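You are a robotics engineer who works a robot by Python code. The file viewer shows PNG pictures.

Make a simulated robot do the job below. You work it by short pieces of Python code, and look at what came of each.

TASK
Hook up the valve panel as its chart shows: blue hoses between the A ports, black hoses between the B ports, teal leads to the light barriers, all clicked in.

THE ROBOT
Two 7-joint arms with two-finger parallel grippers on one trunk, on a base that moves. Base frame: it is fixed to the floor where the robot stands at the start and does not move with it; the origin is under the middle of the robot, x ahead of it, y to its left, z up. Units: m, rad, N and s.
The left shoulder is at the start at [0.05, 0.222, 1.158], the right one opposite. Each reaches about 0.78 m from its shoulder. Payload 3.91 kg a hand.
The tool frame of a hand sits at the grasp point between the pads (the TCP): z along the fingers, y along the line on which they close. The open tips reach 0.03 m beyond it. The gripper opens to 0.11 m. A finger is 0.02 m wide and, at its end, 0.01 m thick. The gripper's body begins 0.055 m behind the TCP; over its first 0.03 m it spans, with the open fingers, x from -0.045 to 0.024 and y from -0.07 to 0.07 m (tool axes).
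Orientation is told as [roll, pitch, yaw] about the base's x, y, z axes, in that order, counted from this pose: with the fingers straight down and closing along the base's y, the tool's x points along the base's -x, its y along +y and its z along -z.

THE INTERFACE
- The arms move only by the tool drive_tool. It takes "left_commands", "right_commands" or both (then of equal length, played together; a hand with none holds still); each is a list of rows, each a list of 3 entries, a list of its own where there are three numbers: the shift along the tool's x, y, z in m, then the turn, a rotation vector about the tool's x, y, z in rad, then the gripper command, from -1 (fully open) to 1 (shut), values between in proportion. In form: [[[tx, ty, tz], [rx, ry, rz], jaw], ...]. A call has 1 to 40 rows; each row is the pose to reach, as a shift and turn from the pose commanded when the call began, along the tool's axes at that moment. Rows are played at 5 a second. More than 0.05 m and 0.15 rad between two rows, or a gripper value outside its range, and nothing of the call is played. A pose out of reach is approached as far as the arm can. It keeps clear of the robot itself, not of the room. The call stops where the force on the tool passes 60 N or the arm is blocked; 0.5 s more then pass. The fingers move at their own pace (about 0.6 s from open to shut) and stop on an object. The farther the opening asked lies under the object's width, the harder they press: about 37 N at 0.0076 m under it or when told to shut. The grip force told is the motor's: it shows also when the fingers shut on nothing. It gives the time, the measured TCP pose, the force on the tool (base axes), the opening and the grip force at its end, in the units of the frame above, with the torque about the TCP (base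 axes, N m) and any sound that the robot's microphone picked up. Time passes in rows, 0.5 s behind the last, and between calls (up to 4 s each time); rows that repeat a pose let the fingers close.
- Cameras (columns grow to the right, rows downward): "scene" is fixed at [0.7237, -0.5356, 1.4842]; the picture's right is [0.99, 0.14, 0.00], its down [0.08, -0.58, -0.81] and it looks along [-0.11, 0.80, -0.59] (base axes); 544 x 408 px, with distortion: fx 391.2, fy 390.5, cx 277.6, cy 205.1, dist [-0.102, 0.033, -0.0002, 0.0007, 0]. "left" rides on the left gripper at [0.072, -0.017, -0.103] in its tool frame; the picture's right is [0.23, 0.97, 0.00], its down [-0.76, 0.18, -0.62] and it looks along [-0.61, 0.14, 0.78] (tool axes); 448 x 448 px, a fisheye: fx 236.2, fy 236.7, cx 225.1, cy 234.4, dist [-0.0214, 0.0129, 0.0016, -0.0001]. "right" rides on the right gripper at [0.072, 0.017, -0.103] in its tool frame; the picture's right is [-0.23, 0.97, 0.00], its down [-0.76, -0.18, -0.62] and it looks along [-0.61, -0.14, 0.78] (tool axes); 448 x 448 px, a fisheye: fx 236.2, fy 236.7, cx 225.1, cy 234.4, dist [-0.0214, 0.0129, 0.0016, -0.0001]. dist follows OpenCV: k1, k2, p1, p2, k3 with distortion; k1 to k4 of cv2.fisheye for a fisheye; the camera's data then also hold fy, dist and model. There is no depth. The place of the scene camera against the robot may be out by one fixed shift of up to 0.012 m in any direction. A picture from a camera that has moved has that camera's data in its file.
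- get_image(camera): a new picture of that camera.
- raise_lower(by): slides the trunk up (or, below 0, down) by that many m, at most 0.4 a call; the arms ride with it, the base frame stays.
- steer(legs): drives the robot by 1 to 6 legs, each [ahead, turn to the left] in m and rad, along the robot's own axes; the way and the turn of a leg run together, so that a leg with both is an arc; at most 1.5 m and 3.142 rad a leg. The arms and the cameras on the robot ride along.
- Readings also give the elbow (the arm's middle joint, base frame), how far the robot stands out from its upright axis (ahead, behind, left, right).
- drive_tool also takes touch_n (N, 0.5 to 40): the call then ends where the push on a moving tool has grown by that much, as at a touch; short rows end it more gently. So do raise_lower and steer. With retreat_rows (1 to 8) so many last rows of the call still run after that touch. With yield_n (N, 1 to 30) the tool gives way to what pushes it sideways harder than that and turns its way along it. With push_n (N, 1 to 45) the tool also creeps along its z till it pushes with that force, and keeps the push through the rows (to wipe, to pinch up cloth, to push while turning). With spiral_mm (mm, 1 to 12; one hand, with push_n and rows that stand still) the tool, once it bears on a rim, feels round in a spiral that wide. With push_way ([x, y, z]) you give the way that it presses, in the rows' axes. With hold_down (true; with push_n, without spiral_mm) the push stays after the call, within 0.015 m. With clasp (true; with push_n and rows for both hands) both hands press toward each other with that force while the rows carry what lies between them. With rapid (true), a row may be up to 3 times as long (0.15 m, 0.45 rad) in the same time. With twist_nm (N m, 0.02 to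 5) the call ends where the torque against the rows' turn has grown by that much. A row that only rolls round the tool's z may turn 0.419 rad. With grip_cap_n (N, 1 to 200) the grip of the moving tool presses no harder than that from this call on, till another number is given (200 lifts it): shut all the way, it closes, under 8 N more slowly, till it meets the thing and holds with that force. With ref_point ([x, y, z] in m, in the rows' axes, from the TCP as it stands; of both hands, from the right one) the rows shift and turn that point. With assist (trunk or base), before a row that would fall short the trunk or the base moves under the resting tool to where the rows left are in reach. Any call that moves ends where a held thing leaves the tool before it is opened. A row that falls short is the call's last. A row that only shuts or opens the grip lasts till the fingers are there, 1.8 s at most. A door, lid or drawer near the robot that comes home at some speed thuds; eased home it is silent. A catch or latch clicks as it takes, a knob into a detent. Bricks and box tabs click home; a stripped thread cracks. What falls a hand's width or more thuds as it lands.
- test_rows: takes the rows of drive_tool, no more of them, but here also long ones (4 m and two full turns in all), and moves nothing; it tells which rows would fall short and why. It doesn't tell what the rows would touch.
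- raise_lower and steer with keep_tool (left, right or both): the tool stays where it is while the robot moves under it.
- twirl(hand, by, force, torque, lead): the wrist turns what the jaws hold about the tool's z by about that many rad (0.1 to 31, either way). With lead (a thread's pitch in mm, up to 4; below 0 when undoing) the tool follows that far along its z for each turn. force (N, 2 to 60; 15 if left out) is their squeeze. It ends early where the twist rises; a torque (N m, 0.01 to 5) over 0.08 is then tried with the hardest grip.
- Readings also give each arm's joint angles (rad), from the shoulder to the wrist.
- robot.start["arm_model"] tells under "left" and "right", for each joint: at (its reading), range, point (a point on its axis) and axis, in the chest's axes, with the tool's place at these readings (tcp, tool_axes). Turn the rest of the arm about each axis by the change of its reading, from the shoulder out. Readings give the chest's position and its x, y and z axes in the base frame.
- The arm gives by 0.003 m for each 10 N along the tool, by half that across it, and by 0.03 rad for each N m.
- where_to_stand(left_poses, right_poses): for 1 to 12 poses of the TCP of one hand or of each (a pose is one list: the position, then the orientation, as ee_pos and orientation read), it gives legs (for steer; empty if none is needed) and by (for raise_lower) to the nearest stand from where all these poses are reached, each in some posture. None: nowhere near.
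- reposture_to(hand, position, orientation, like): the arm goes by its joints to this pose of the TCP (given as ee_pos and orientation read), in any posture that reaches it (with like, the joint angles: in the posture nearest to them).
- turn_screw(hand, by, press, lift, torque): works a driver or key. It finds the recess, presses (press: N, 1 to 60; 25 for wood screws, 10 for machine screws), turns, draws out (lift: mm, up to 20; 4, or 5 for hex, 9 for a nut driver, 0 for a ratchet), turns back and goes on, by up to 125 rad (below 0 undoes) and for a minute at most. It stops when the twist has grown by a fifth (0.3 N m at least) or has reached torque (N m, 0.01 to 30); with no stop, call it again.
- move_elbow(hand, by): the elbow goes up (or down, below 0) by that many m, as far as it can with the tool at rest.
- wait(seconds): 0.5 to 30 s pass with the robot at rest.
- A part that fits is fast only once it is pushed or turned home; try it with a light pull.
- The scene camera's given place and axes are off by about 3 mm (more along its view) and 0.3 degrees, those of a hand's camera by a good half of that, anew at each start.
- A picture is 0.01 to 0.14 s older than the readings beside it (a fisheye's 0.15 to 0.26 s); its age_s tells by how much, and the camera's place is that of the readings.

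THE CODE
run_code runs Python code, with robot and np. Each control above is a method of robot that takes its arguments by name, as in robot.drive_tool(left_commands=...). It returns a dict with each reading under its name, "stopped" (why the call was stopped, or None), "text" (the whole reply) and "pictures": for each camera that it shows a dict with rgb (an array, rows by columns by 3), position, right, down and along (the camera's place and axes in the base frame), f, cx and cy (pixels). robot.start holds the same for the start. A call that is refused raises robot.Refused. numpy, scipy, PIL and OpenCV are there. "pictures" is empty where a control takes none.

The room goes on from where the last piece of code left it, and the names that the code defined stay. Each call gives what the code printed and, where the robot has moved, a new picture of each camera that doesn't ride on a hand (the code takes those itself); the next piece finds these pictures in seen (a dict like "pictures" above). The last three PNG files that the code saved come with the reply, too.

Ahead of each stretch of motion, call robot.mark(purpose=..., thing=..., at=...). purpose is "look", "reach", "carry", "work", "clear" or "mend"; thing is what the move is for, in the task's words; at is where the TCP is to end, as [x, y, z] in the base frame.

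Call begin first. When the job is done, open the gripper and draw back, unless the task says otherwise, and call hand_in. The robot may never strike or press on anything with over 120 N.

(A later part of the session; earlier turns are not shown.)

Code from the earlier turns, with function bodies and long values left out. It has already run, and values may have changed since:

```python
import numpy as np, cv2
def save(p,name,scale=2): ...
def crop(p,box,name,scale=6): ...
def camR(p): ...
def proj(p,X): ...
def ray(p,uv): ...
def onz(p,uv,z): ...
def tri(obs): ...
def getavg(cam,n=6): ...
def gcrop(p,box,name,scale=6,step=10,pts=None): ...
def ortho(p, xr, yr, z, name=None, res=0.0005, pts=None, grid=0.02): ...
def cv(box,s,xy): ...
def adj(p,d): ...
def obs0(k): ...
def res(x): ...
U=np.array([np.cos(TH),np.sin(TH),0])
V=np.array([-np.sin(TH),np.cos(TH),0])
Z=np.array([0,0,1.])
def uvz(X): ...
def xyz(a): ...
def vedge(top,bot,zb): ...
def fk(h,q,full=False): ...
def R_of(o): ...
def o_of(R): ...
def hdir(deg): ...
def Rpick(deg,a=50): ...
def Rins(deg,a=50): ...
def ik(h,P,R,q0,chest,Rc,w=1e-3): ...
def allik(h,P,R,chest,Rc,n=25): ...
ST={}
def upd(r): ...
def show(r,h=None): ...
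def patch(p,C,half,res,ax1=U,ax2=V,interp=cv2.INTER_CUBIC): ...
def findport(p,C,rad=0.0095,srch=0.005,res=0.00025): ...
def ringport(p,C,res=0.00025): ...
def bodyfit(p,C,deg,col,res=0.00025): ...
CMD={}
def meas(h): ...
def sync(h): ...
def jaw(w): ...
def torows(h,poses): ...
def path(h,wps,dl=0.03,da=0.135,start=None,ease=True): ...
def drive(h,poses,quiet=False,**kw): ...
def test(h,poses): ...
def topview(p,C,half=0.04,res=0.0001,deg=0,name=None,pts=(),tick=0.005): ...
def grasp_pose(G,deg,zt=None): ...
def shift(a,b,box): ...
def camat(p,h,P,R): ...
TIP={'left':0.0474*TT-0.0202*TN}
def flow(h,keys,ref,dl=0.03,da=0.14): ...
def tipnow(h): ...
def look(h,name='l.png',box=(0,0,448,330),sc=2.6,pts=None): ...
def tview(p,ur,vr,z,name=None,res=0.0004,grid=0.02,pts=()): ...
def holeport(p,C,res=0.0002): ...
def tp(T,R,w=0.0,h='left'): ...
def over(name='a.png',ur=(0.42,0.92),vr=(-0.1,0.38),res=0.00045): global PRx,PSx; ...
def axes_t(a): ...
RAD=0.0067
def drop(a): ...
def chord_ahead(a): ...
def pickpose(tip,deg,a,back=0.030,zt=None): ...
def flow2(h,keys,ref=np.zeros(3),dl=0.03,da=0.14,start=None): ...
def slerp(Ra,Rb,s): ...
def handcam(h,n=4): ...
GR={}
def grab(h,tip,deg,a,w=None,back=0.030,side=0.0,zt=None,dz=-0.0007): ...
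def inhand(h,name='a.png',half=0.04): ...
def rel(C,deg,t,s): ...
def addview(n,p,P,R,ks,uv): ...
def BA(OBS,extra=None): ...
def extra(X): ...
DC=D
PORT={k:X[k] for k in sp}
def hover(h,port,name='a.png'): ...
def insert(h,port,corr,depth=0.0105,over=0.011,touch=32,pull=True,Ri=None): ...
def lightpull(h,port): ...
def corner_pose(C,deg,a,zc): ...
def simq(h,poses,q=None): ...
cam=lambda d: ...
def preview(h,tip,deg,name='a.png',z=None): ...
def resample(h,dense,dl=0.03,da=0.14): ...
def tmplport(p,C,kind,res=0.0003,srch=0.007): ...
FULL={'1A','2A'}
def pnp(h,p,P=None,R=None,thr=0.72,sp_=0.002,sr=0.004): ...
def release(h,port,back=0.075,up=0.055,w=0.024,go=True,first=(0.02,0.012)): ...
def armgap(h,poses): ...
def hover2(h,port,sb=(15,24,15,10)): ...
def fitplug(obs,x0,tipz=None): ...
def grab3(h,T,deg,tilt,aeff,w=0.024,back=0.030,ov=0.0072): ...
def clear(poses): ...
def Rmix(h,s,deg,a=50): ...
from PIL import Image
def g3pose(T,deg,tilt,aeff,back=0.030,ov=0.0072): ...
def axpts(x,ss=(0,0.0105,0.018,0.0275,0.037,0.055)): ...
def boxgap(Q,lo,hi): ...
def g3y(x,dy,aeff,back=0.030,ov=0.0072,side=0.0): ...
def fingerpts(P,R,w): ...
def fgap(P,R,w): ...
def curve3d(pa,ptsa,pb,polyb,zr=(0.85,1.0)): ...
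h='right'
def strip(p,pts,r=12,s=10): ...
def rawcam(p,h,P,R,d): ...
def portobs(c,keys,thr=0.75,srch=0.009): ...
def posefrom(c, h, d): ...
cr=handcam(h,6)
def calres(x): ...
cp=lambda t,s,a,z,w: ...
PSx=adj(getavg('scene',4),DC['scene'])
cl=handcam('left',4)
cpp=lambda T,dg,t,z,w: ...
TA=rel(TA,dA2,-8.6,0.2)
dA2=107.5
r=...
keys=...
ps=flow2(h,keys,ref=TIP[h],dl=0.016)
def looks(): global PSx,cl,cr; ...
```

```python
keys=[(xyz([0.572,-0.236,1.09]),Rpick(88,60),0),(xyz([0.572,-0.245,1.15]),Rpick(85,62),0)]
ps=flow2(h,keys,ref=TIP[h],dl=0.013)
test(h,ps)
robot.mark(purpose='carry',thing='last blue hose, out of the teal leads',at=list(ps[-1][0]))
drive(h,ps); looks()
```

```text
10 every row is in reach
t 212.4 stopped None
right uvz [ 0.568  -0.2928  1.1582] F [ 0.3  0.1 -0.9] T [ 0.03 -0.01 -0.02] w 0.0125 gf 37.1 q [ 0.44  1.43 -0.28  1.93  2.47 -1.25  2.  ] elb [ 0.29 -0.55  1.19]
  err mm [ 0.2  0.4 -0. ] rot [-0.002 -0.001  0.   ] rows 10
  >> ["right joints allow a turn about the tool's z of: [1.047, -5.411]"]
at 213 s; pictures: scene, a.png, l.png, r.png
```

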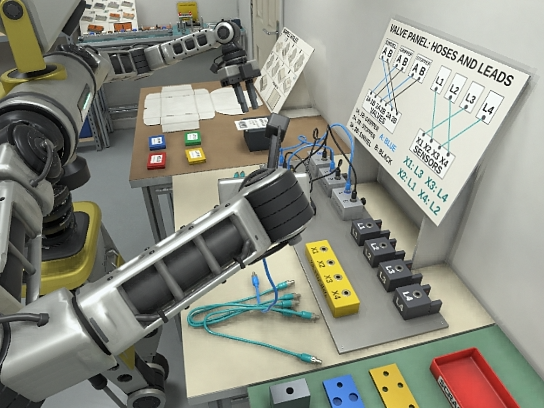

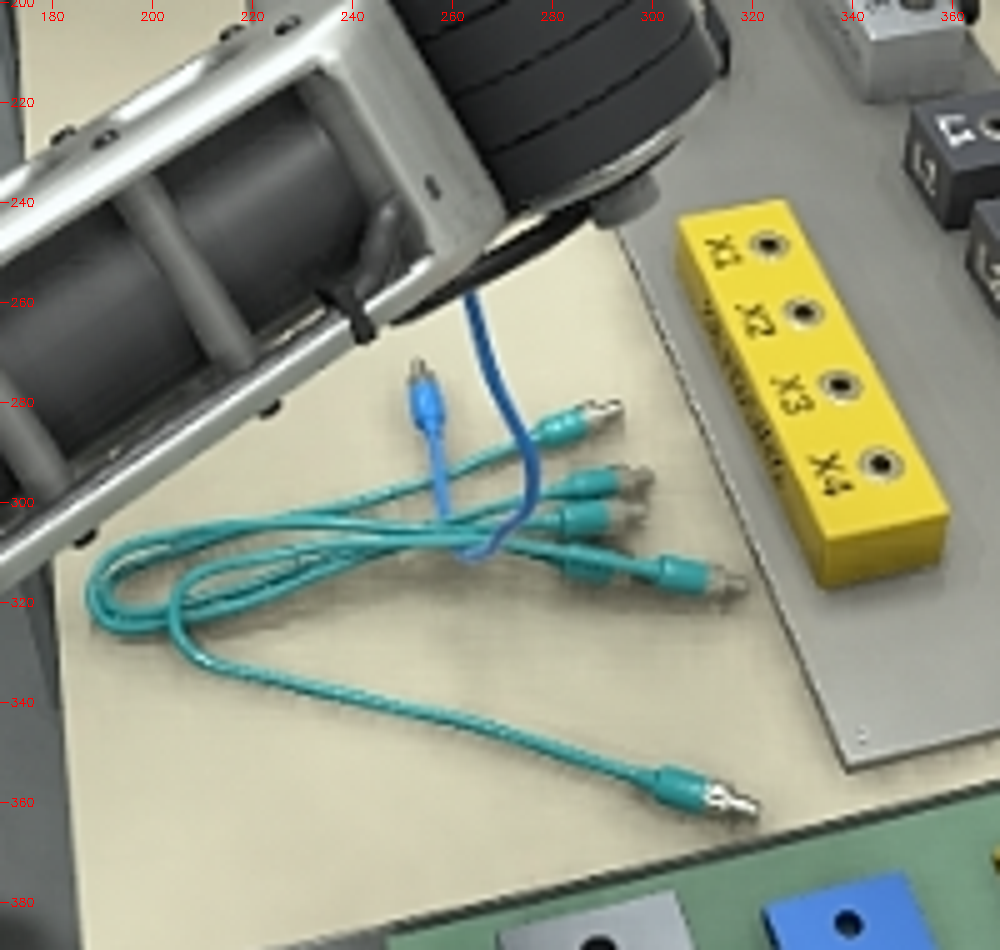

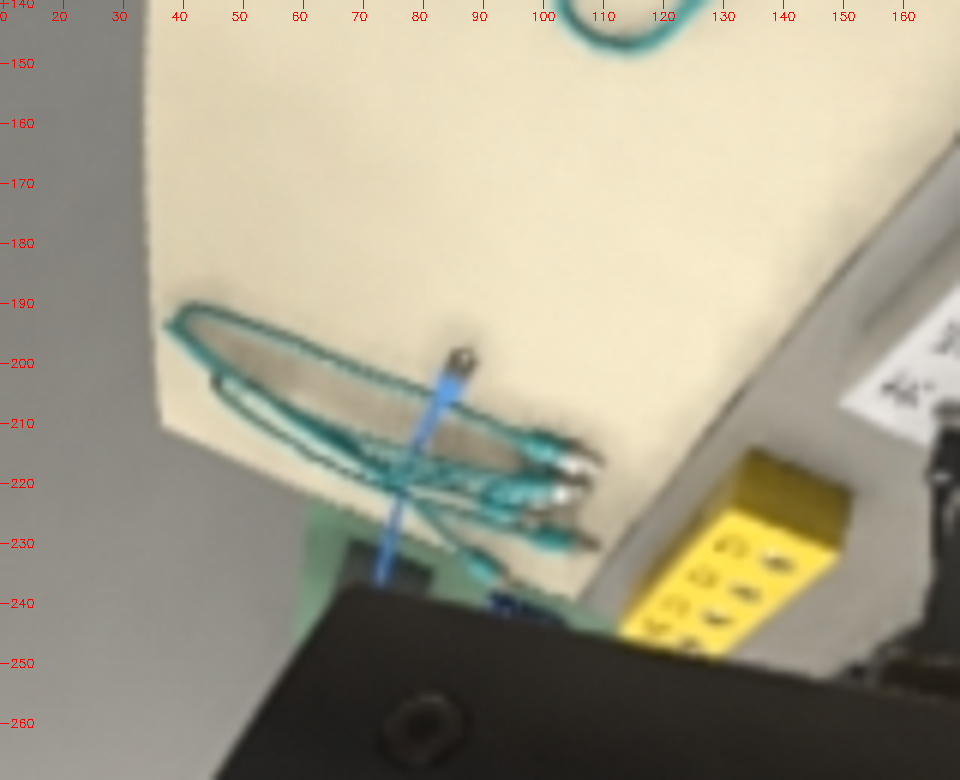

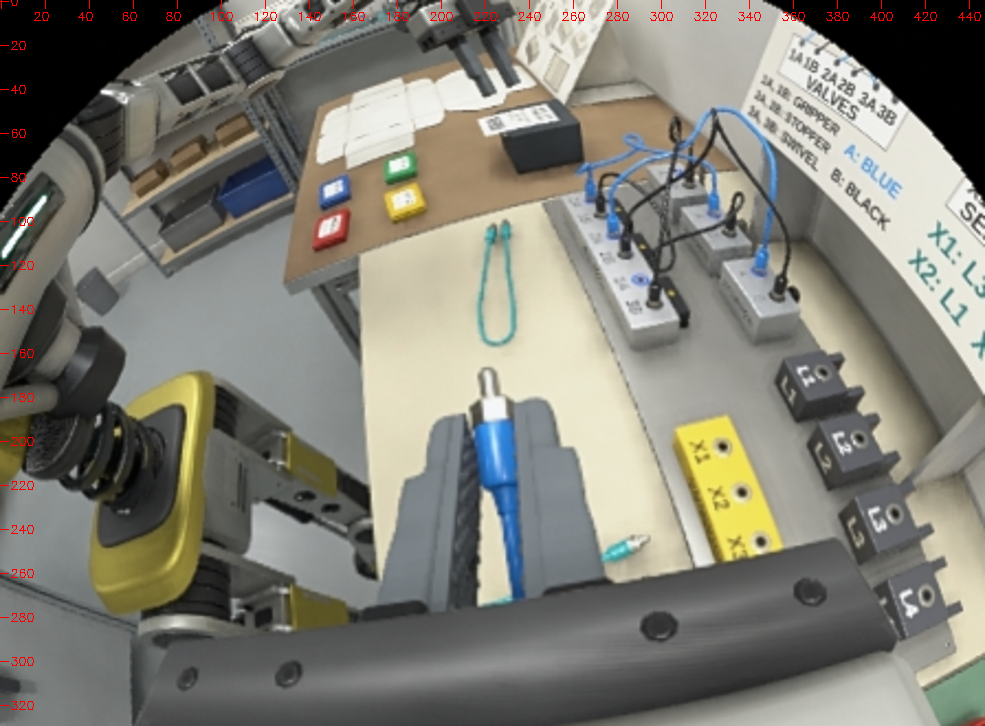

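```python
keys=[(xyz([0.572,-0.252,1.195]),Rpick(80,62),0),(xyz([0.572,-0.255,1.24]),Rpick(75,62),0)]
ps=flow2(h,keys,ref=TIP[h],dl=0.012)
test(h,ps); simq(h,ps)
robot.mark(purpose='carry',thing='last blue hose, out of the teal leads',at=list(ps[-1][0]))
drive(h,ps); looks()
```

```text
10 every row is in reach
0 [ 0.44  1.46 -0.27  1.94  2.49 -1.23  2.01] 0.0 [ 0.28 -0.56  1.2 ]
4 [ 0.46  1.59 -0.22  1.97  2.59 -1.18  2.08] 0.0 [ 0.27 -0.56  1.24]
8 [ 0.5   1.65 -0.16  1.98  2.62 -1.16  2.18] 0.0 [ 0.26 -0.56  1.25]
9 [ 0.5   1.65 -0.16  1.98  2.62 -1.16  2.18] 0.0 [ 0.26 -0.56  1.25]
t 215.0 stopped None
right uvz [ 0.5616 -0.3016  1.2487] F [ 1.3 -0.2 -0.5] T [ 0.03 -0.   -0.01] w 0.0125 gf 36.5 q [ 0.47  1.6  -0.09  1.97  2.58 -1.19  2.23] elb [ 0.26 -0.56  1.24]
  err mm [2.1 0.1 0.5] rot [-0.001 -0.     0.005] rows 10
  >> ["right joints allow a turn about the tool's z of: [1.047, -5.236]"]
at 215 s; pictures: scene, a.png, l.png, r.png
```

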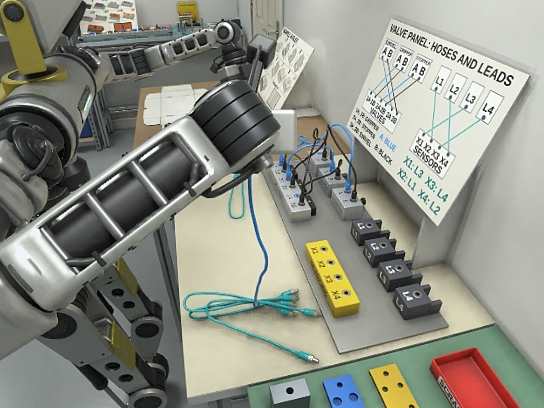

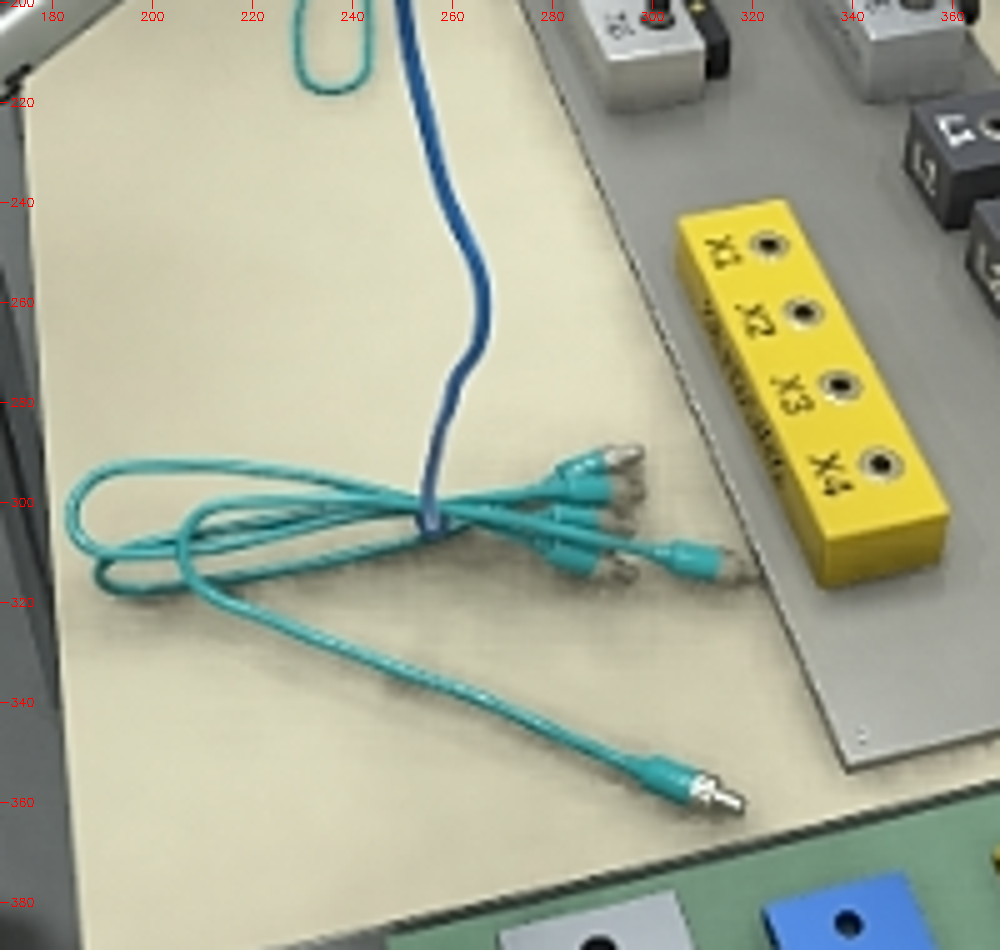

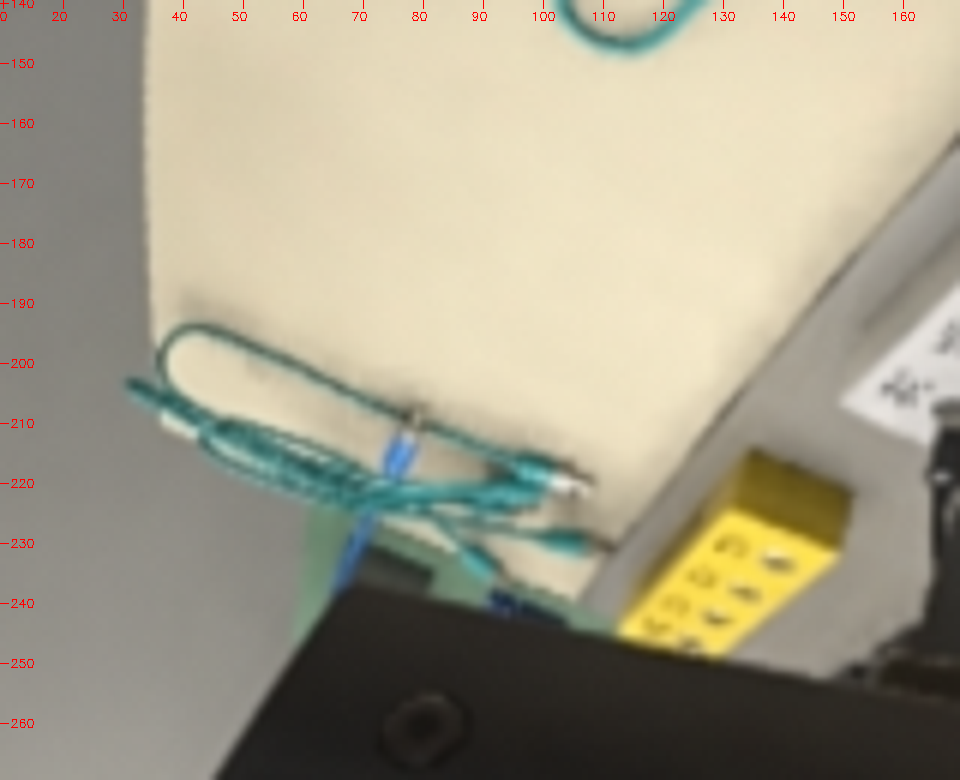

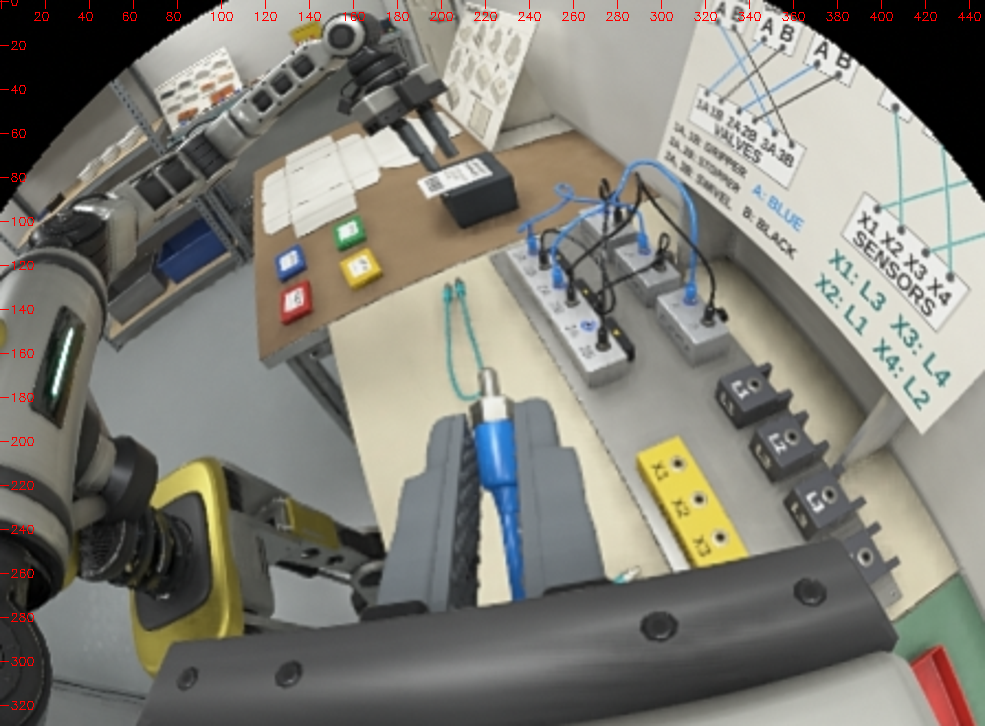

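```python
keys=[(xyz([0.578,-0.262,1.275]),Rpick(68,61),0)]
ps=flow2(h,keys,ref=TIP[h],dl=0.010)
test(h,ps)
robot.mark(purpose='carry',thing='last blue hose, out of the teal leads',at=list(ps[-1][0]))
drive(h,ps); looks()
```

```text
6 every row is in reach
t 216.7 stopped None
right uvz [ 0.5605 -0.3078  1.2836] F [0.1 0.1 0.5] T [-0.01 -0.03  0.02] w 0.0125 gf 37.2 q [ 0.52  1.73 -0.09  1.98  2.62 -1.12  2.32] elb [ 0.24 -0.55  1.27]
  err mm [ 0.6 -1.1 -0.4] rot [ 0.001 -0.001 -0.   ] rows 6
  >> ["right joints allow a turn about the tool's z of: [0.873, -5.934]"]
at 218 s; pictures: scene, a.png, l.png, r.png
```

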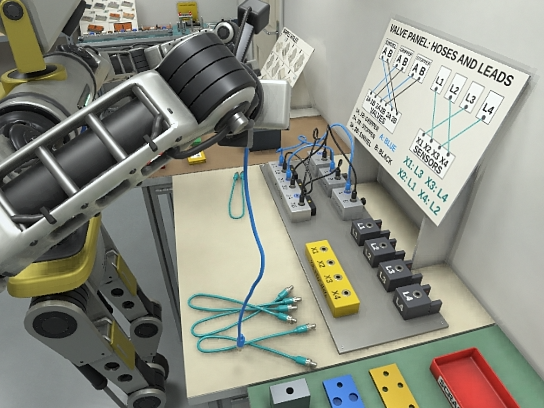

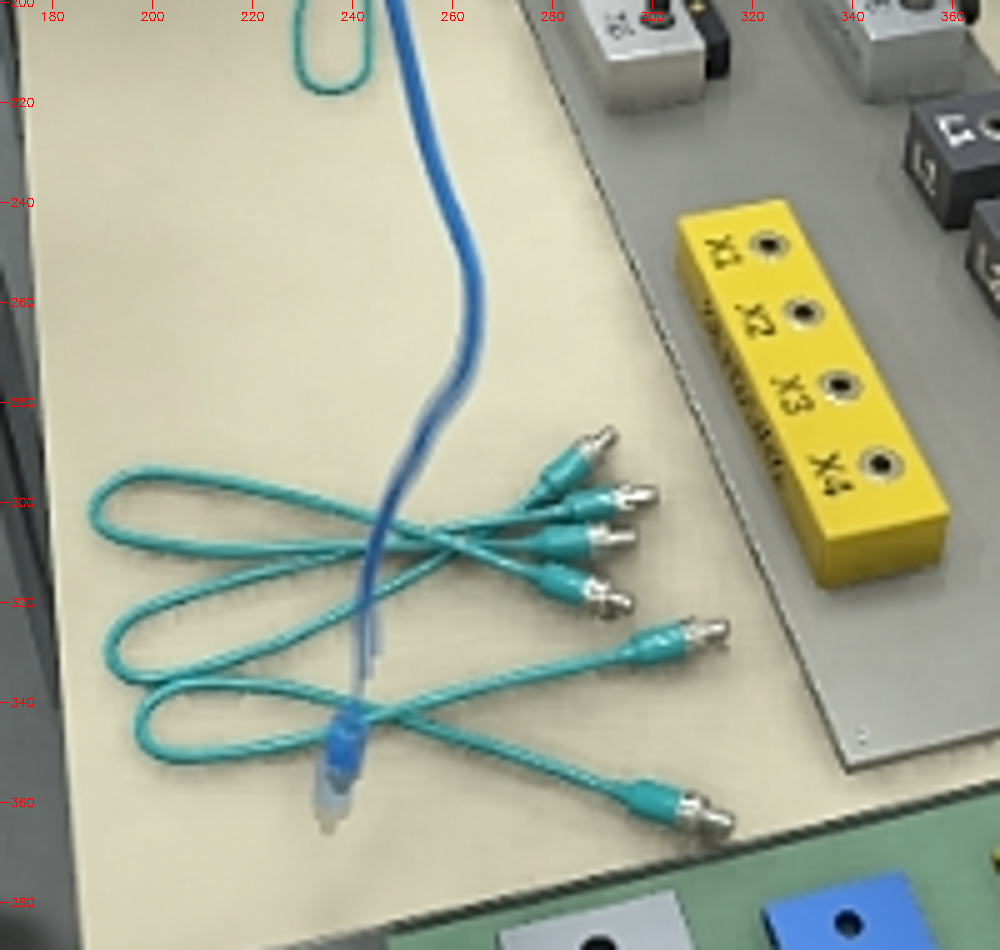

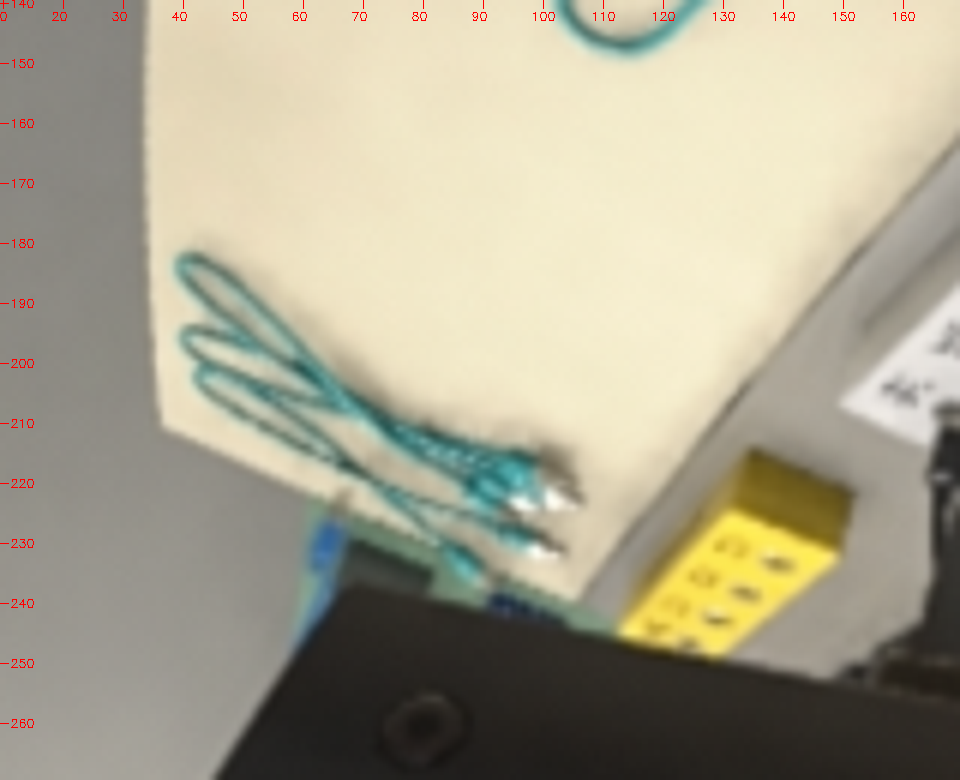

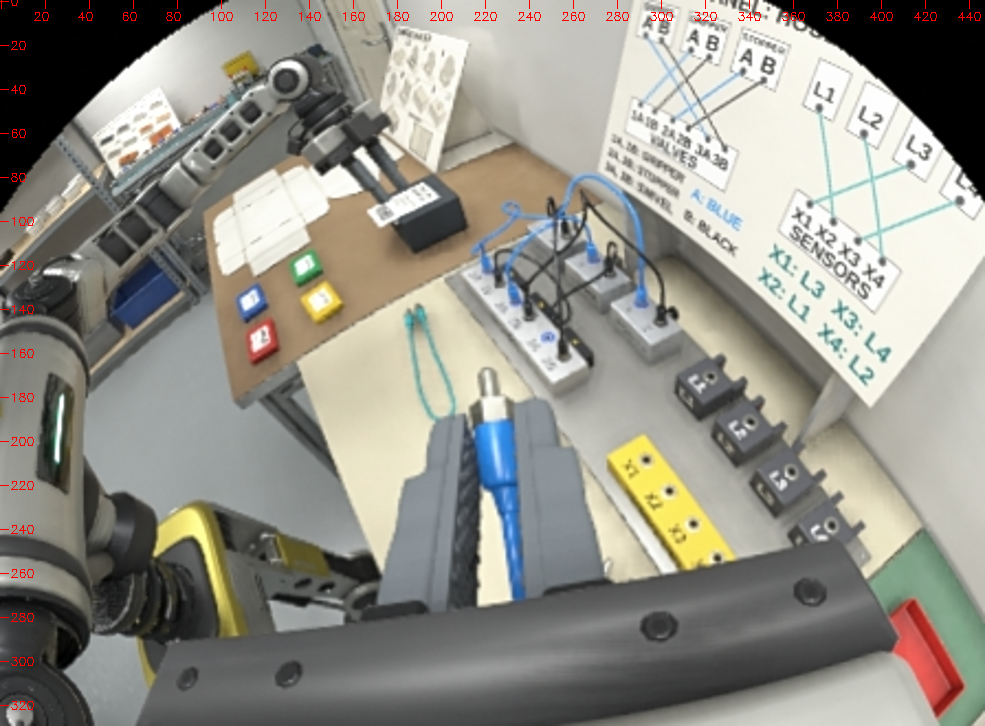

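```python
Pp=PORT['3A']; Ri=Rins(12,45); Ra=Rpick(66,42)
keys=[(xyz([0.59,-0.15,1.275]),Rpick(68,54),0),(xyz([0.605,-0.045,1.245]),Ra,0),(xyz([0.635,0.0,1.15]),slerp(Ra,Ri,0.25),0),(xyz([0.675,0.025,1.04]),slerp(Ra,Ri,0.62),0),(xyz([0.715,0.038,0.96]),slerp(Ra,Ri,0.92),0),(Pp+0.035*Z-0.003*U,Ri,0),(Pp+0.016*Z,Ri,0)]
ps=flow2(h,keys,ref=TIP[h],dl=0.024)
test(h,ps); g=armgap(h,ps); clear(ps); simq(h,ps)
```

```text
30 every row is in reach
gap to other arm [0.54 0.51 0.49 0.47 0.44 0.42 0.4  0.37 0.35 0.33 0.32 0.3  0.29 0.28 0.28 0.28 0.28 0.28 0.29 0.29 0.3  0.3  0.3  0.3  0.3  0.31 0.31 0.32 0.33 0.33]
chart gap [0.391 0.388 0.394 0.398 0.397 0.395 0.392 0.387 0.38  0.37  0.355 0.34  0.324 0.31  0.297 0.285 0.274 0.263 0.253 0.243 0.233 0.224 0.215 0.206 0.198 0.235
 0.22  0.207 0.203 0.202]
lowest body [1.273 1.277 1.28  1.283 1.286 1.289 1.288 1.286 1.282 1.275 1.259 1.241 1.222 1.201 1.184 1.169 1.155 1.142 1.127 1.11  1.094 1.079 1.065 1.052 1.034 1.011
 0.986 0.961 0.953 0.952]
0 [ 0.31  1.83  0.08  2.02  2.69 -1.03  2.31] 0.0 [ 0.25 -0.55  1.31]
4 [-0.08  2.18  0.45  2.09  2.86 -0.76  2.36] 0.0 [ 0.28 -0.5   1.4 ]
8 [-0.27  2.54  0.68  2.04  2.86 -0.63  2.59] 0.0 [ 0.33 -0.42  1.47]
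12 [-0.9   2.57  1.27  1.93  2.   -0.89  2.86] 0.0 [ 0.46 -0.4   1.38]
16 [-1.15  2.57  1.35  1.98  1.59 -0.93  2.54] 0.1979 [ 0.49 -0.4   1.33]
20 [-1.15  2.57  1.18  2.05  1.3  -0.79  2.2 ] 0.4179 [ 0.49 -0.4   1.33]
24 [-1.15  2.57  1.02  2.08  0.95 -0.67  1.89] 0.6281 [ 0.49 -0.41  1.32]
28 [-1.15  2.57  0.86  2.06  0.67 -0.53  1.76] 0.8462 [ 0.49 -0.41  1.32]
29 [-1.15  2.57  0.86  2.06  0.67 -0.53  1.76] 0.8486 [ 0.49 -0.41  1.32]
at 222 s; pictures: scene
```

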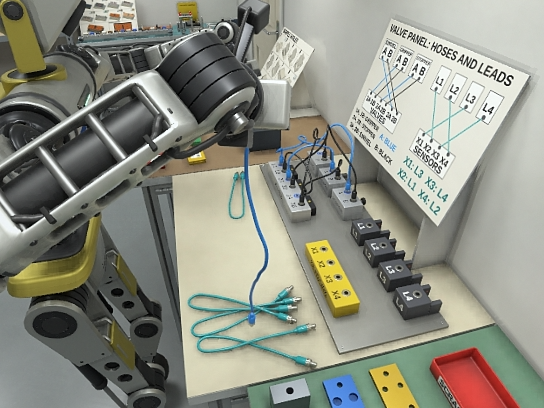

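```python
def simq2(h,poses,q=None,every=3):
    q=np.array(ST[h+'_joint angles']) if q is None else q; ch=np.array(ST['chest position']); Rc=np.array(ST['chest axes']).T
    for i,(P,R,w) in enumerate(poses):
        q0=q.copy(); q0[0]+=0.5*(0.7-q0[0]); q0[1]+=0.15*(0.6-q0[1]); q0[2]+=0.2*(-0.9-q0[2]); q,e=ik(h,P,R,q0,ch,Rc)
        if i%every==0 or i==len(poses)-1: print(i,q.round(2),round(e,4),uvz(ch+Rc@fk(h,q,True)[2][3]).round(2))
    return q
simq2(h,ps); print()
Ra=Rpick(70,30)
keys=[(xyz([0.59,-0.16,1.272]),Rpick(70,48),0),(xyz([0.605,-0.055,1.24]),Ra,0),(xyz([0.635,0.0,1.15]),slerp(Ra,Ri,0.3),0),(xyz([0.675,0.025,1.04]),slerp(Ra,Ri,0.68),0),(xyz([0.715,0.038,0.96]),slerp(Ra,Ri,0.94),0),(Pp+0.035*Z-0.003*U,Ri,0),(Pp+0.016*Z,Ri,0)]
ps2=flow2(h,keys,ref=TIP[h],dl=0.024); test(h,ps2); simq2(h,ps2)
```

```text
0 [ 0.91  1.44 -0.28  2.02  2.32 -1.26  2.65] 0.0 [ 0.3  -0.55  1.21]
3 [ 1.25  1.14 -0.51  2.09  2.03 -1.34  3.  ] 0.0 [ 0.38 -0.52  1.2 ]
6 [ 2.35  1.05 -1.79  2.08  2.24 -0.94  3.  ] 0.0 [ 0.37 -0.51  1.34]
9 [ 2.52  0.71 -2.04  2.    2.32 -0.8   3.  ] 0.0 [ 0.4  -0.44  1.41]
12 [ 1.85  0.6  -1.42  1.93  1.72 -1.21  2.97] 0.0 [ 0.5  -0.41  1.3 ]
15 [ 1.39  0.34 -1.04  1.86  1.26 -1.64  2.59] 0.0 [ 0.53 -0.34  1.18]
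18 [ 1.23  0.2  -1.02  1.8   0.95 -1.75  2.16] 0.0 [ 0.53 -0.3   1.14]
21 [ 1.12  0.12 -1.08  1.74  0.67 -1.73  1.74] 0.0 [ 0.52 -0.28  1.11]
24 [ 1.02  0.08 -1.16  1.68  0.42 -1.62  1.36] 0.0 [ 0.51 -0.26  1.08]
27 [ 0.9   0.07 -1.22  1.54  0.19 -1.39  1.05] 0.0 [ 0.49 -0.26  1.05]
29 [ 0.84  0.05 -1.17  1.52  0.14 -1.37  1.01] 0.0 [ 0.48 -0.25  1.03]

30 every row is in reach
0 [ 0.97  1.41 -0.31  2.01  2.29 -1.31  2.67] 0.0 [ 0.31 -0.55  1.21]
3 [ 1.35  1.08 -0.57  2.02  2.03 -1.48  3.  ] 0.0 [ 0.4  -0.51  1.21]
6 [ 2.21  0.97 -1.6   1.97  2.21 -1.19  3.  ] 0.0 [ 0.4  -0.49  1.34]
9 [ 2.36  0.65 -1.82  1.84  2.26 -1.15  3.  ] 0.0 [ 0.43 -0.42  1.4 ]
12 [ 1.64  0.39 -1.07  1.78  1.59 -1.7   2.91] 0.0 [ 0.53 -0.35  1.26]
15 [ 1.39  0.18 -0.95  1.76  1.19 -1.92  2.52] 0.0 [ 0.54 -0.29  1.19]
18 [ 1.26  0.09 -0.99  1.75  0.88 -1.93  2.09] 0.0 [ 0.54 -0.27  1.15]
21 [ 1.13  0.06 -1.08  1.73  0.61 -1.84  1.68] 0.0 [ 0.52 -0.26  1.11]
24 [ 1.01  0.06 -1.16  1.68  0.36 -1.64  1.3 ] 0.0 [ 0.5  -0.26  1.07]
27 [ 0.88  0.06 -1.19  1.54  0.18 -1.39  1.03] 0.0 [ 0.48 -0.26  1.04]
29 [ 0.84  0.05 -1.16  1.52  0.14 -1.37  1.  ] 0.0 [ 0.48 -0.25  1.03]
at 226 s; pictures: scene
```

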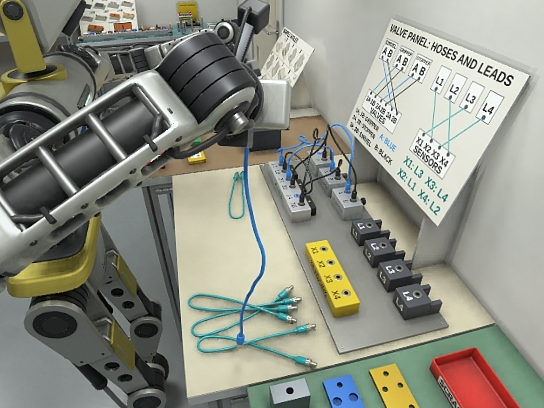

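```python
Ra=Rpick(112,44)
keys=[(xyz([0.585,-0.16,1.275]),Rpick(92,53),0),(xyz([0.60,-0.06,1.245]),Ra,0),(xyz([0.635,-0.005,1.15]),slerp(Ra,Ri,0.28),0),(xyz([0.675,0.025,1.04]),slerp(Ra,Ri,0.65),0),(xyz([0.715,0.038,0.96]),slerp(Ra,Ri,0.94),0),(Pp+0.035*Z-0.003*U,Ri,0),(Pp+0.016*Z,Ri,0)]
ps=flow2(h,keys,ref=TIP[h],dl=0.024); test(h,ps); simq2(h,ps); print(np.array([uvz(P+R@TIP[h]) for P,R,w in ps])[::3].round(3))
```

```text
28 every row is in reach
0 [ 0.99  1.36 -0.34  1.95  2.33 -1.36  2.59] 0.0 [ 0.32 -0.55  1.2 ]
3 [ 1.26  0.93 -0.48  1.81  2.17 -1.63  2.65] 0.0 [ 0.43 -0.49  1.19]
6 [ 1.34  0.6  -0.54  1.67  2.03 -1.8   2.61] 0.0 [ 0.5  -0.42  1.19]
9 [ 1.39  0.34 -0.61  1.49  1.87 -1.93  2.42] 0.0 [ 0.53 -0.35  1.19]
12 [ 1.36  0.2  -0.69  1.46  1.58 -1.97  2.12] 0.0 [ 0.54 -0.3   1.18]
15 [ 1.3   0.11 -0.8   1.5   1.26 -1.94  1.82] 0.0 [ 0.54 -0.28  1.16]
18 [ 1.2   0.06 -0.92  1.58  0.92 -1.87  1.53] 0.0 [ 0.53 -0.26  1.13]
21 [ 1.06  0.05 -1.07  1.64  0.56 -1.72  1.27] 0.0 [ 0.51 -0.25  1.09]
24 [ 0.92  0.06 -1.17  1.58  0.23 -1.47  1.05] 0.0 [ 0.49 -0.26  1.05]
27 [ 0.84  0.05 -1.16  1.52  0.14 -1.37  1.  ] 0.0 [ 0.48 -0.25  1.03]
[[ 0.579 -0.238  1.275]
 [ 0.584 -0.171  1.275]
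 [ 0.59  -0.106  1.266]
 [ 0.604 -0.05   1.237]
 [ 0.626 -0.016  1.177]
 [ 0.647  0.007  1.114]
 [ 0.67   0.022  1.053]
 [ 0.695  0.033  0.996]
 [ 0.729  0.041  0.94 ]
 [ 0.738  0.041  0.909]]
at 229 s; pictures: scene
```

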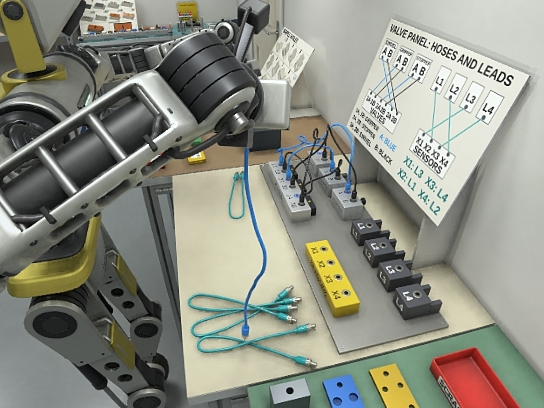

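```python
def hover2(h,port,tt=None):
    c=handcam(h,4); Pt,Rt,cc=pnp(h,c); T=Pt+Rt@TIP[h]; ax=Rt@GR[h]['tt']; e=uvz(T-PORT[port])*1000; print('tip-port',e.round(1))
    gcrop(cc,(0,0,448,300),'l.png',2.4,20)
    x0=190 if h=='left' else 180
    i1=gcrop(cc,(x0,125,x0+80,245),None,7,10,pts=[PORT[port],T,T-0.037*ax])
    S=adj(getavg('scene',4),DC['scene']); x,y=proj(S,PORT[port])[0].round().astype(int)
    i2=gcrop(S,(x-15,y-32,x+15,y+10),None,20,5,pts=[T,T-0.037*ax,T-0.055*ax,PORT[port]]); Image.fromarray(np.hstack([i1,i2])).save('a.png')
    return e,cc
robot.mark(purpose='carry',thing='blue hose plug to port 3A',at=list(ps[-1][0]))
drive(h,ps); e,cc=hover2(h,'3A')
```

```text
t 236.3 stopped None
right uvz [0.7169 0.0371 0.9519] F [0.1 0.4 0. ] T [0.03 0.02 0.03] w 0.0125 gf 37.2 q [ 1.41  0.09 -1.84  1.52  0.59 -1.16  1.57] elb [ 0.54 -0.26  1.17]
  err mm [ 0.6  0.2 -0.7] rot [0.002 0.001 0.005] rows 28
  >> ["right joints allow a turn about the tool's z of: [2.443, -5.236]"]
pnp [('3A', 0.92)] vs cmd mm [ 0.3 -0.3 -0.4] mrad [-0.1 -0.  -0. ] res [0.01] sd [1.8 0.4 1. ]
tip-port [ 0.3 -0.3 15.6]
at 236 s; pictures: scene, l.png, a.png
```

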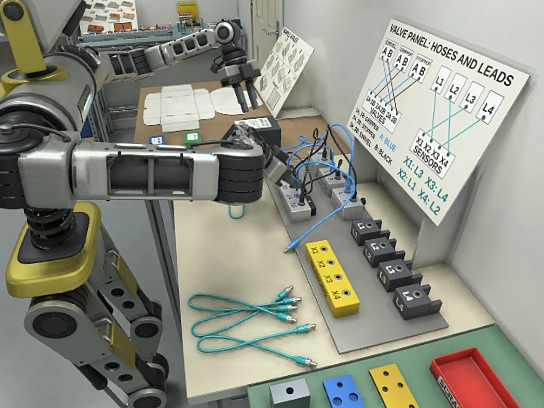

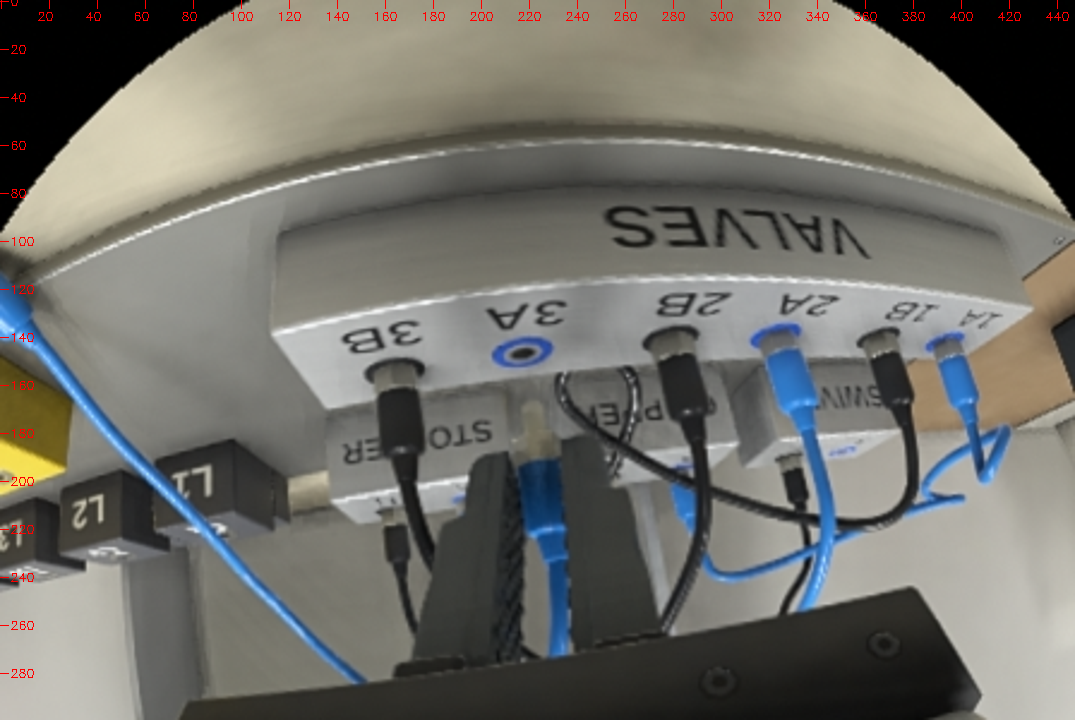

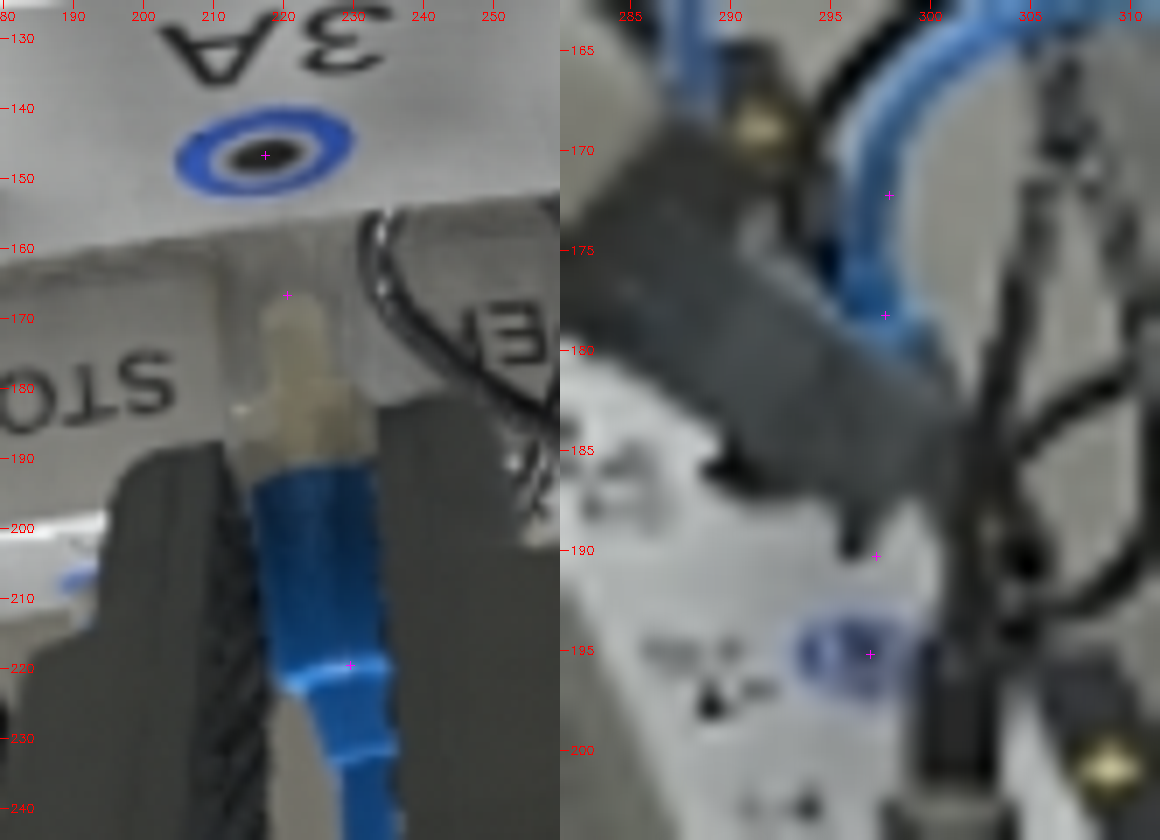

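```python
ok=insert(h,'3A',0.0018*U+0.0007*V,touch=24,over=0.009)
print(ok)
if ok: FULL.add('3A')
PSx=adj(getavg('scene',5),DC['scene']); cl=handcam('left',5); cr=handcam('right',4)
i1=gcrop(PSx,(270,215,325,270),None,15,5); i2=gcrop(cl,(95,185,150,240),None,15,5)
Image.fromarray(np.hstack([i1,i2])).save('a.png'); gcrop(PSx,(260,105,390,270),'l.png',6,10);
```

```text
t 238.9 stopped None
right uvz [0.717  0.0361 0.926 ] F [-2.4 -2.7 13.9] T [-0.07 -0.19 -0.03] w 0.0125 gf 36.9 q [ 1.36  0.07 -1.88  1.46  0.52 -1.11  1.6 ] elb [ 0.54 -0.26  1.16]
  err mm [-1.  -1.4  8.9] rot [ 0.003 -0.012  0.002] rows 12
  >> ["right joints allow a turn about the tool's z of: [2.443, -5.236]", 'heard: snap']
PRESS tip-port [  1.3  -0.5 -10.4] snap True
t 240.2 stopped None
right uvz [0.7205 0.0362 0.9274] F [-1.2 -0.8 -8.5] T [-0.04  0.16  0.04] w 0.0125 gf 37.1 q [ 1.37  0.07 -1.87  1.46  0.56 -1.12  1.58] elb [ 0.54 -0.26  1.16]
  err mm [ 3.  -0.6 -3.6] rot [-0.     0.011  0.002] rows 4
  >> ["right joints allow a turn about the tool's z of: [2.443, -5.236]"]
PULL F -8.5 rise mm 1.4 tip-port [ 3.8 -0.6 -9.5]
True
at 240 s; pictures: scene, a.png, l.png
```

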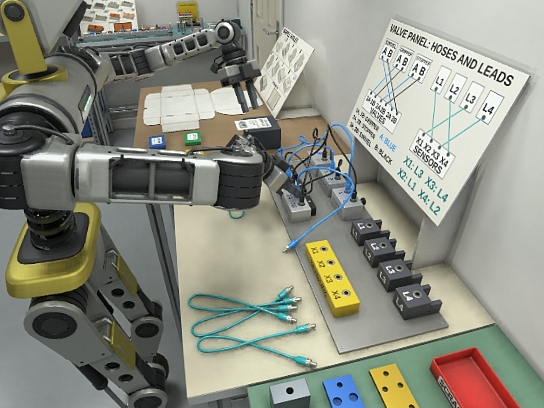

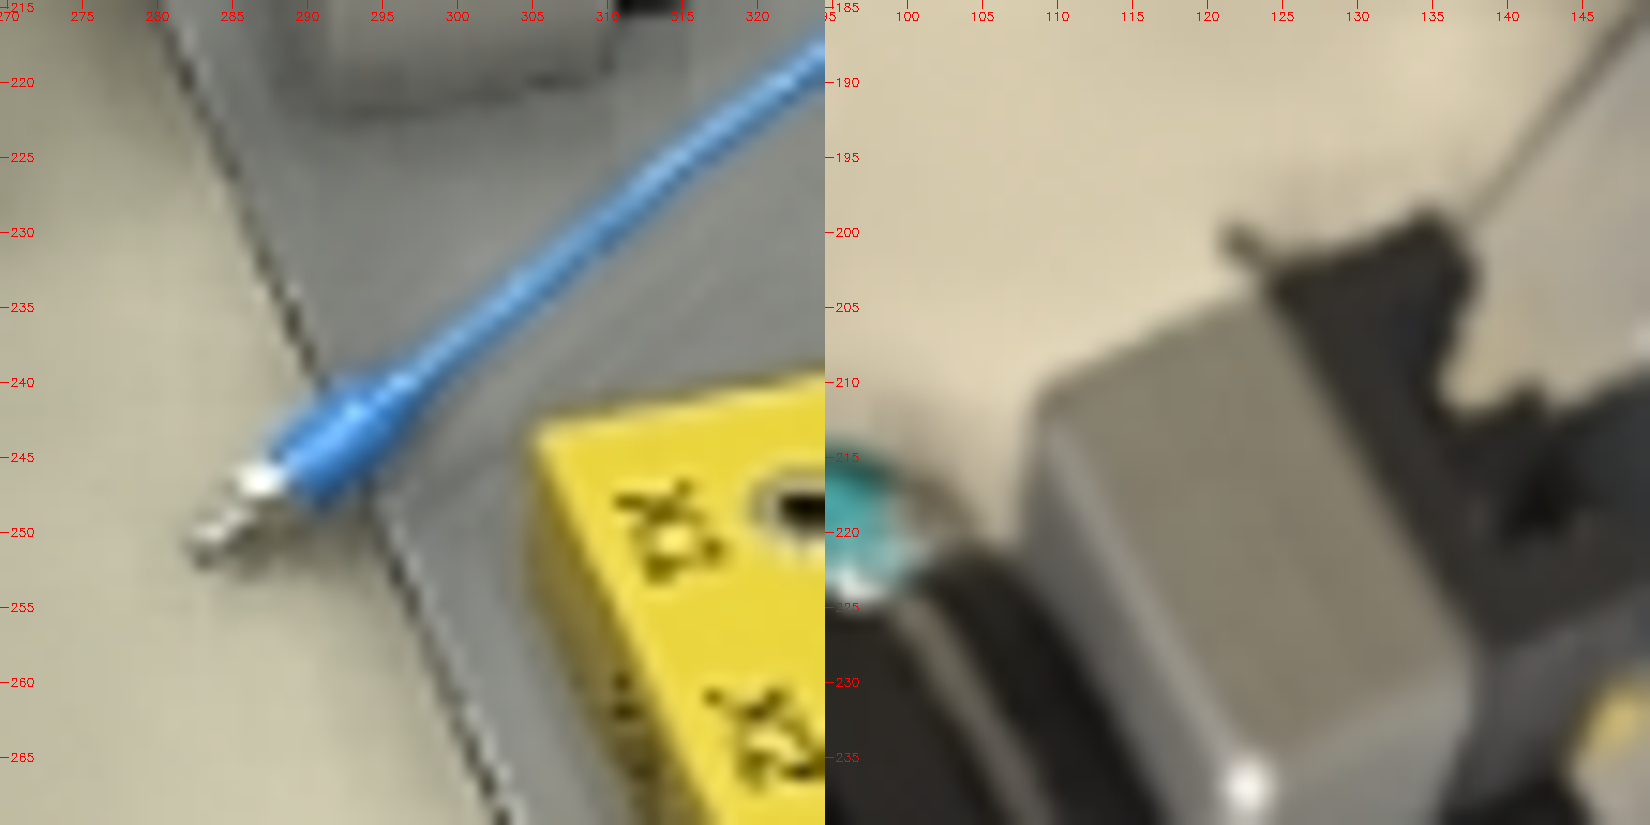

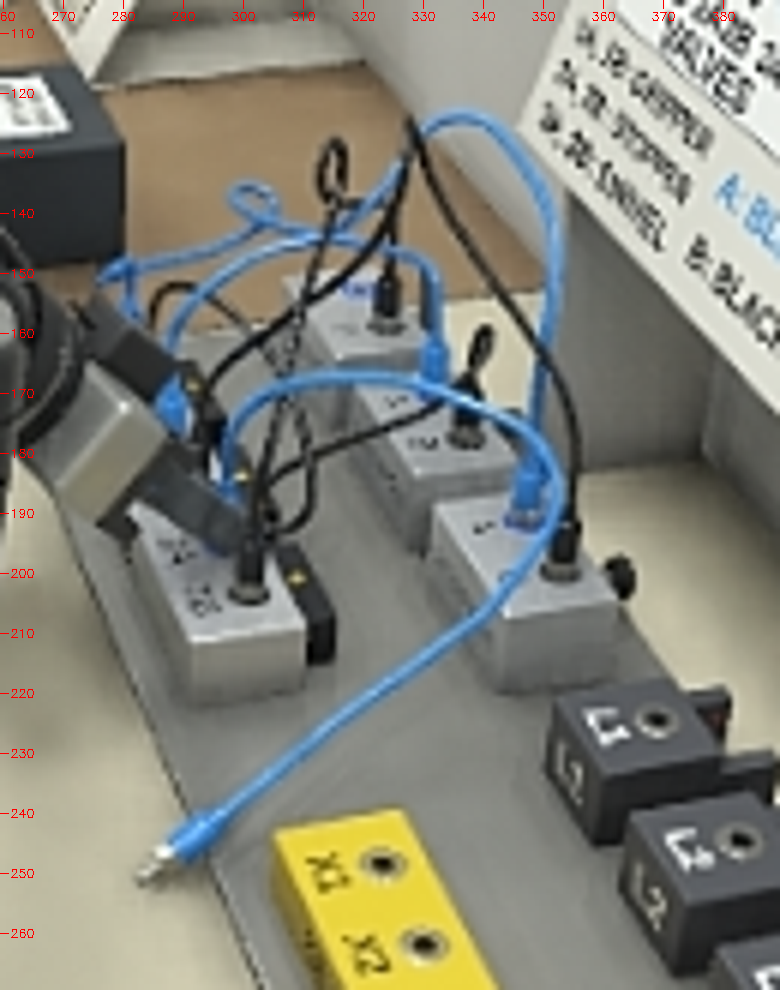

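```python
h='right'; Pn=GR[h]['Pn']; Ri=CMD[h][1]; w=0.020; d=hdir(12)
Ph=xyz([0.575,-0.335,0.975]); Rh=Rpick(-10,42)
keys=[(Pn-0.018*d+0.014*Z,Ri,w),(xyz([0.66,0.005,0.975]),Rmix(h,0.95,10,45),0.022),(xyz([0.615,-0.10,0.985]),Rmix(h,0.66,4,45),0.028),(xyz([0.59,-0.22,0.985]),Rmix(h,0.32,-3,44),0.032),(Ph,Rh,0.034)]
ps=[(Pn,Ri,w),(Pn,Ri,w)]+flow2(h,keys,dl=0.028,start=(Pn,Ri,w))
test(h,ps); armgap(h,ps); clear(ps); simq2(h,ps)
robot.mark(purpose='clear',thing='plug in 3A',at=list(ps[4][0])); drive(h,ps[:5],quiet=True)
robot.mark(purpose='reach',thing='teal lead',at=list(Ph)); drive(h,ps[5:])
cr=handcam(h,6); PSx=adj(getavg('scene',5),DC['scene']); cl=handcam('left',5)
gcrop(cr,(0,0,448,330),'r.png',2.6,20); tview(cr,(0.54,0.72),(-0.43,-0.18),0.8565,'a.png',res=0.00022,grid=0.01);
```

```text
27 every row is in reach
gap to other arm [0.18 0.18 0.18 0.19 0.2  0.22 0.24 0.26 0.28 0.3  0.32 0.34 0.36 0.38 0.39 0.4  0.41 0.43 0.44 0.45 0.47 0.48 0.49 0.51 0.53 0.53 0.53]
chart gap [0.21  0.21  0.219 0.243 0.264 0.272 0.278 0.285 0.291 0.298 0.305 0.311 0.316 0.321 0.324 0.326 0.328 0.323 0.324 0.3   0.303 0.319 0.345 0.348 0.351 0.353
 0.353]
lowest body [0.926 0.926 0.942 0.958 0.971 0.974 0.978 0.982 0.98  0.978 0.976 0.975 0.976 0.977 0.979 0.977 0.976 0.976 0.977 0.979 0.982 0.985 0.985 0.985 0.985 0.985
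 0.985]
0 [ 1.23  0.1  -1.7   1.47  0.44 -1.19  1.46] 0.0 [ 0.53 -0.27  1.12]
3 [ 0.99  0.16 -1.39  1.71  0.26 -1.46  1.18] 0.0 [ 0.5  -0.29  1.06]
6 [ 0.9   0.29 -1.29  1.97  0.23 -1.63  0.8 ] 0.0 [ 0.48 -0.32  1.05]
9 [ 0.85  0.44 -1.26  2.15  0.22 -1.69  0.39] 0.0 [ 0.46 -0.37  1.05]
12 [ 0.8   0.6  -1.23  2.29  0.22 -1.69 -0.02] 0.0 [ 0.44 -0.41  1.05]
15 [ 0.76  0.78 -1.19  2.39  0.26 -1.64 -0.43] 0.0 [ 0.41 -0.46  1.07]
18 [ 0.72  0.98 -1.15  2.45  0.29 -1.53 -0.84] 0.0 [ 0.37 -0.5   1.09]
21 [ 0.68  1.19 -1.11  2.47  0.36 -1.4  -1.25] 0.0 [ 0.34 -0.53  1.13]
24 [ 0.64  1.38 -1.1   2.46  0.38 -1.24 -1.65] 0.0 [ 0.3  -0.55  1.17]
26 [ 0.62  1.4  -1.09  2.45  0.38 -1.22 -1.7 ] 0.0 [ 0.3  -0.55  1.17]
t 246.7 stopped None
right uvz [ 0.5749 -0.3343  0.9752] F [ 0.2  0.2 -0.4] T [-0.01 -0.02 -0.03] w 0.0334 gf 0.1 q [ 1.79  1.38 -2.32  2.46  0.38 -1.14 -1.5 ] elb [ 0.32 -0.55  1.23]
  err mm [-0.1  0.7  0.2] rot [-0.002  0.     0.   ] rows 22
  >> ["right joints allow a turn about the tool's z of: [4.538, -1.571]"]
at 247 s; pictures: scene, r.png, a.png
```

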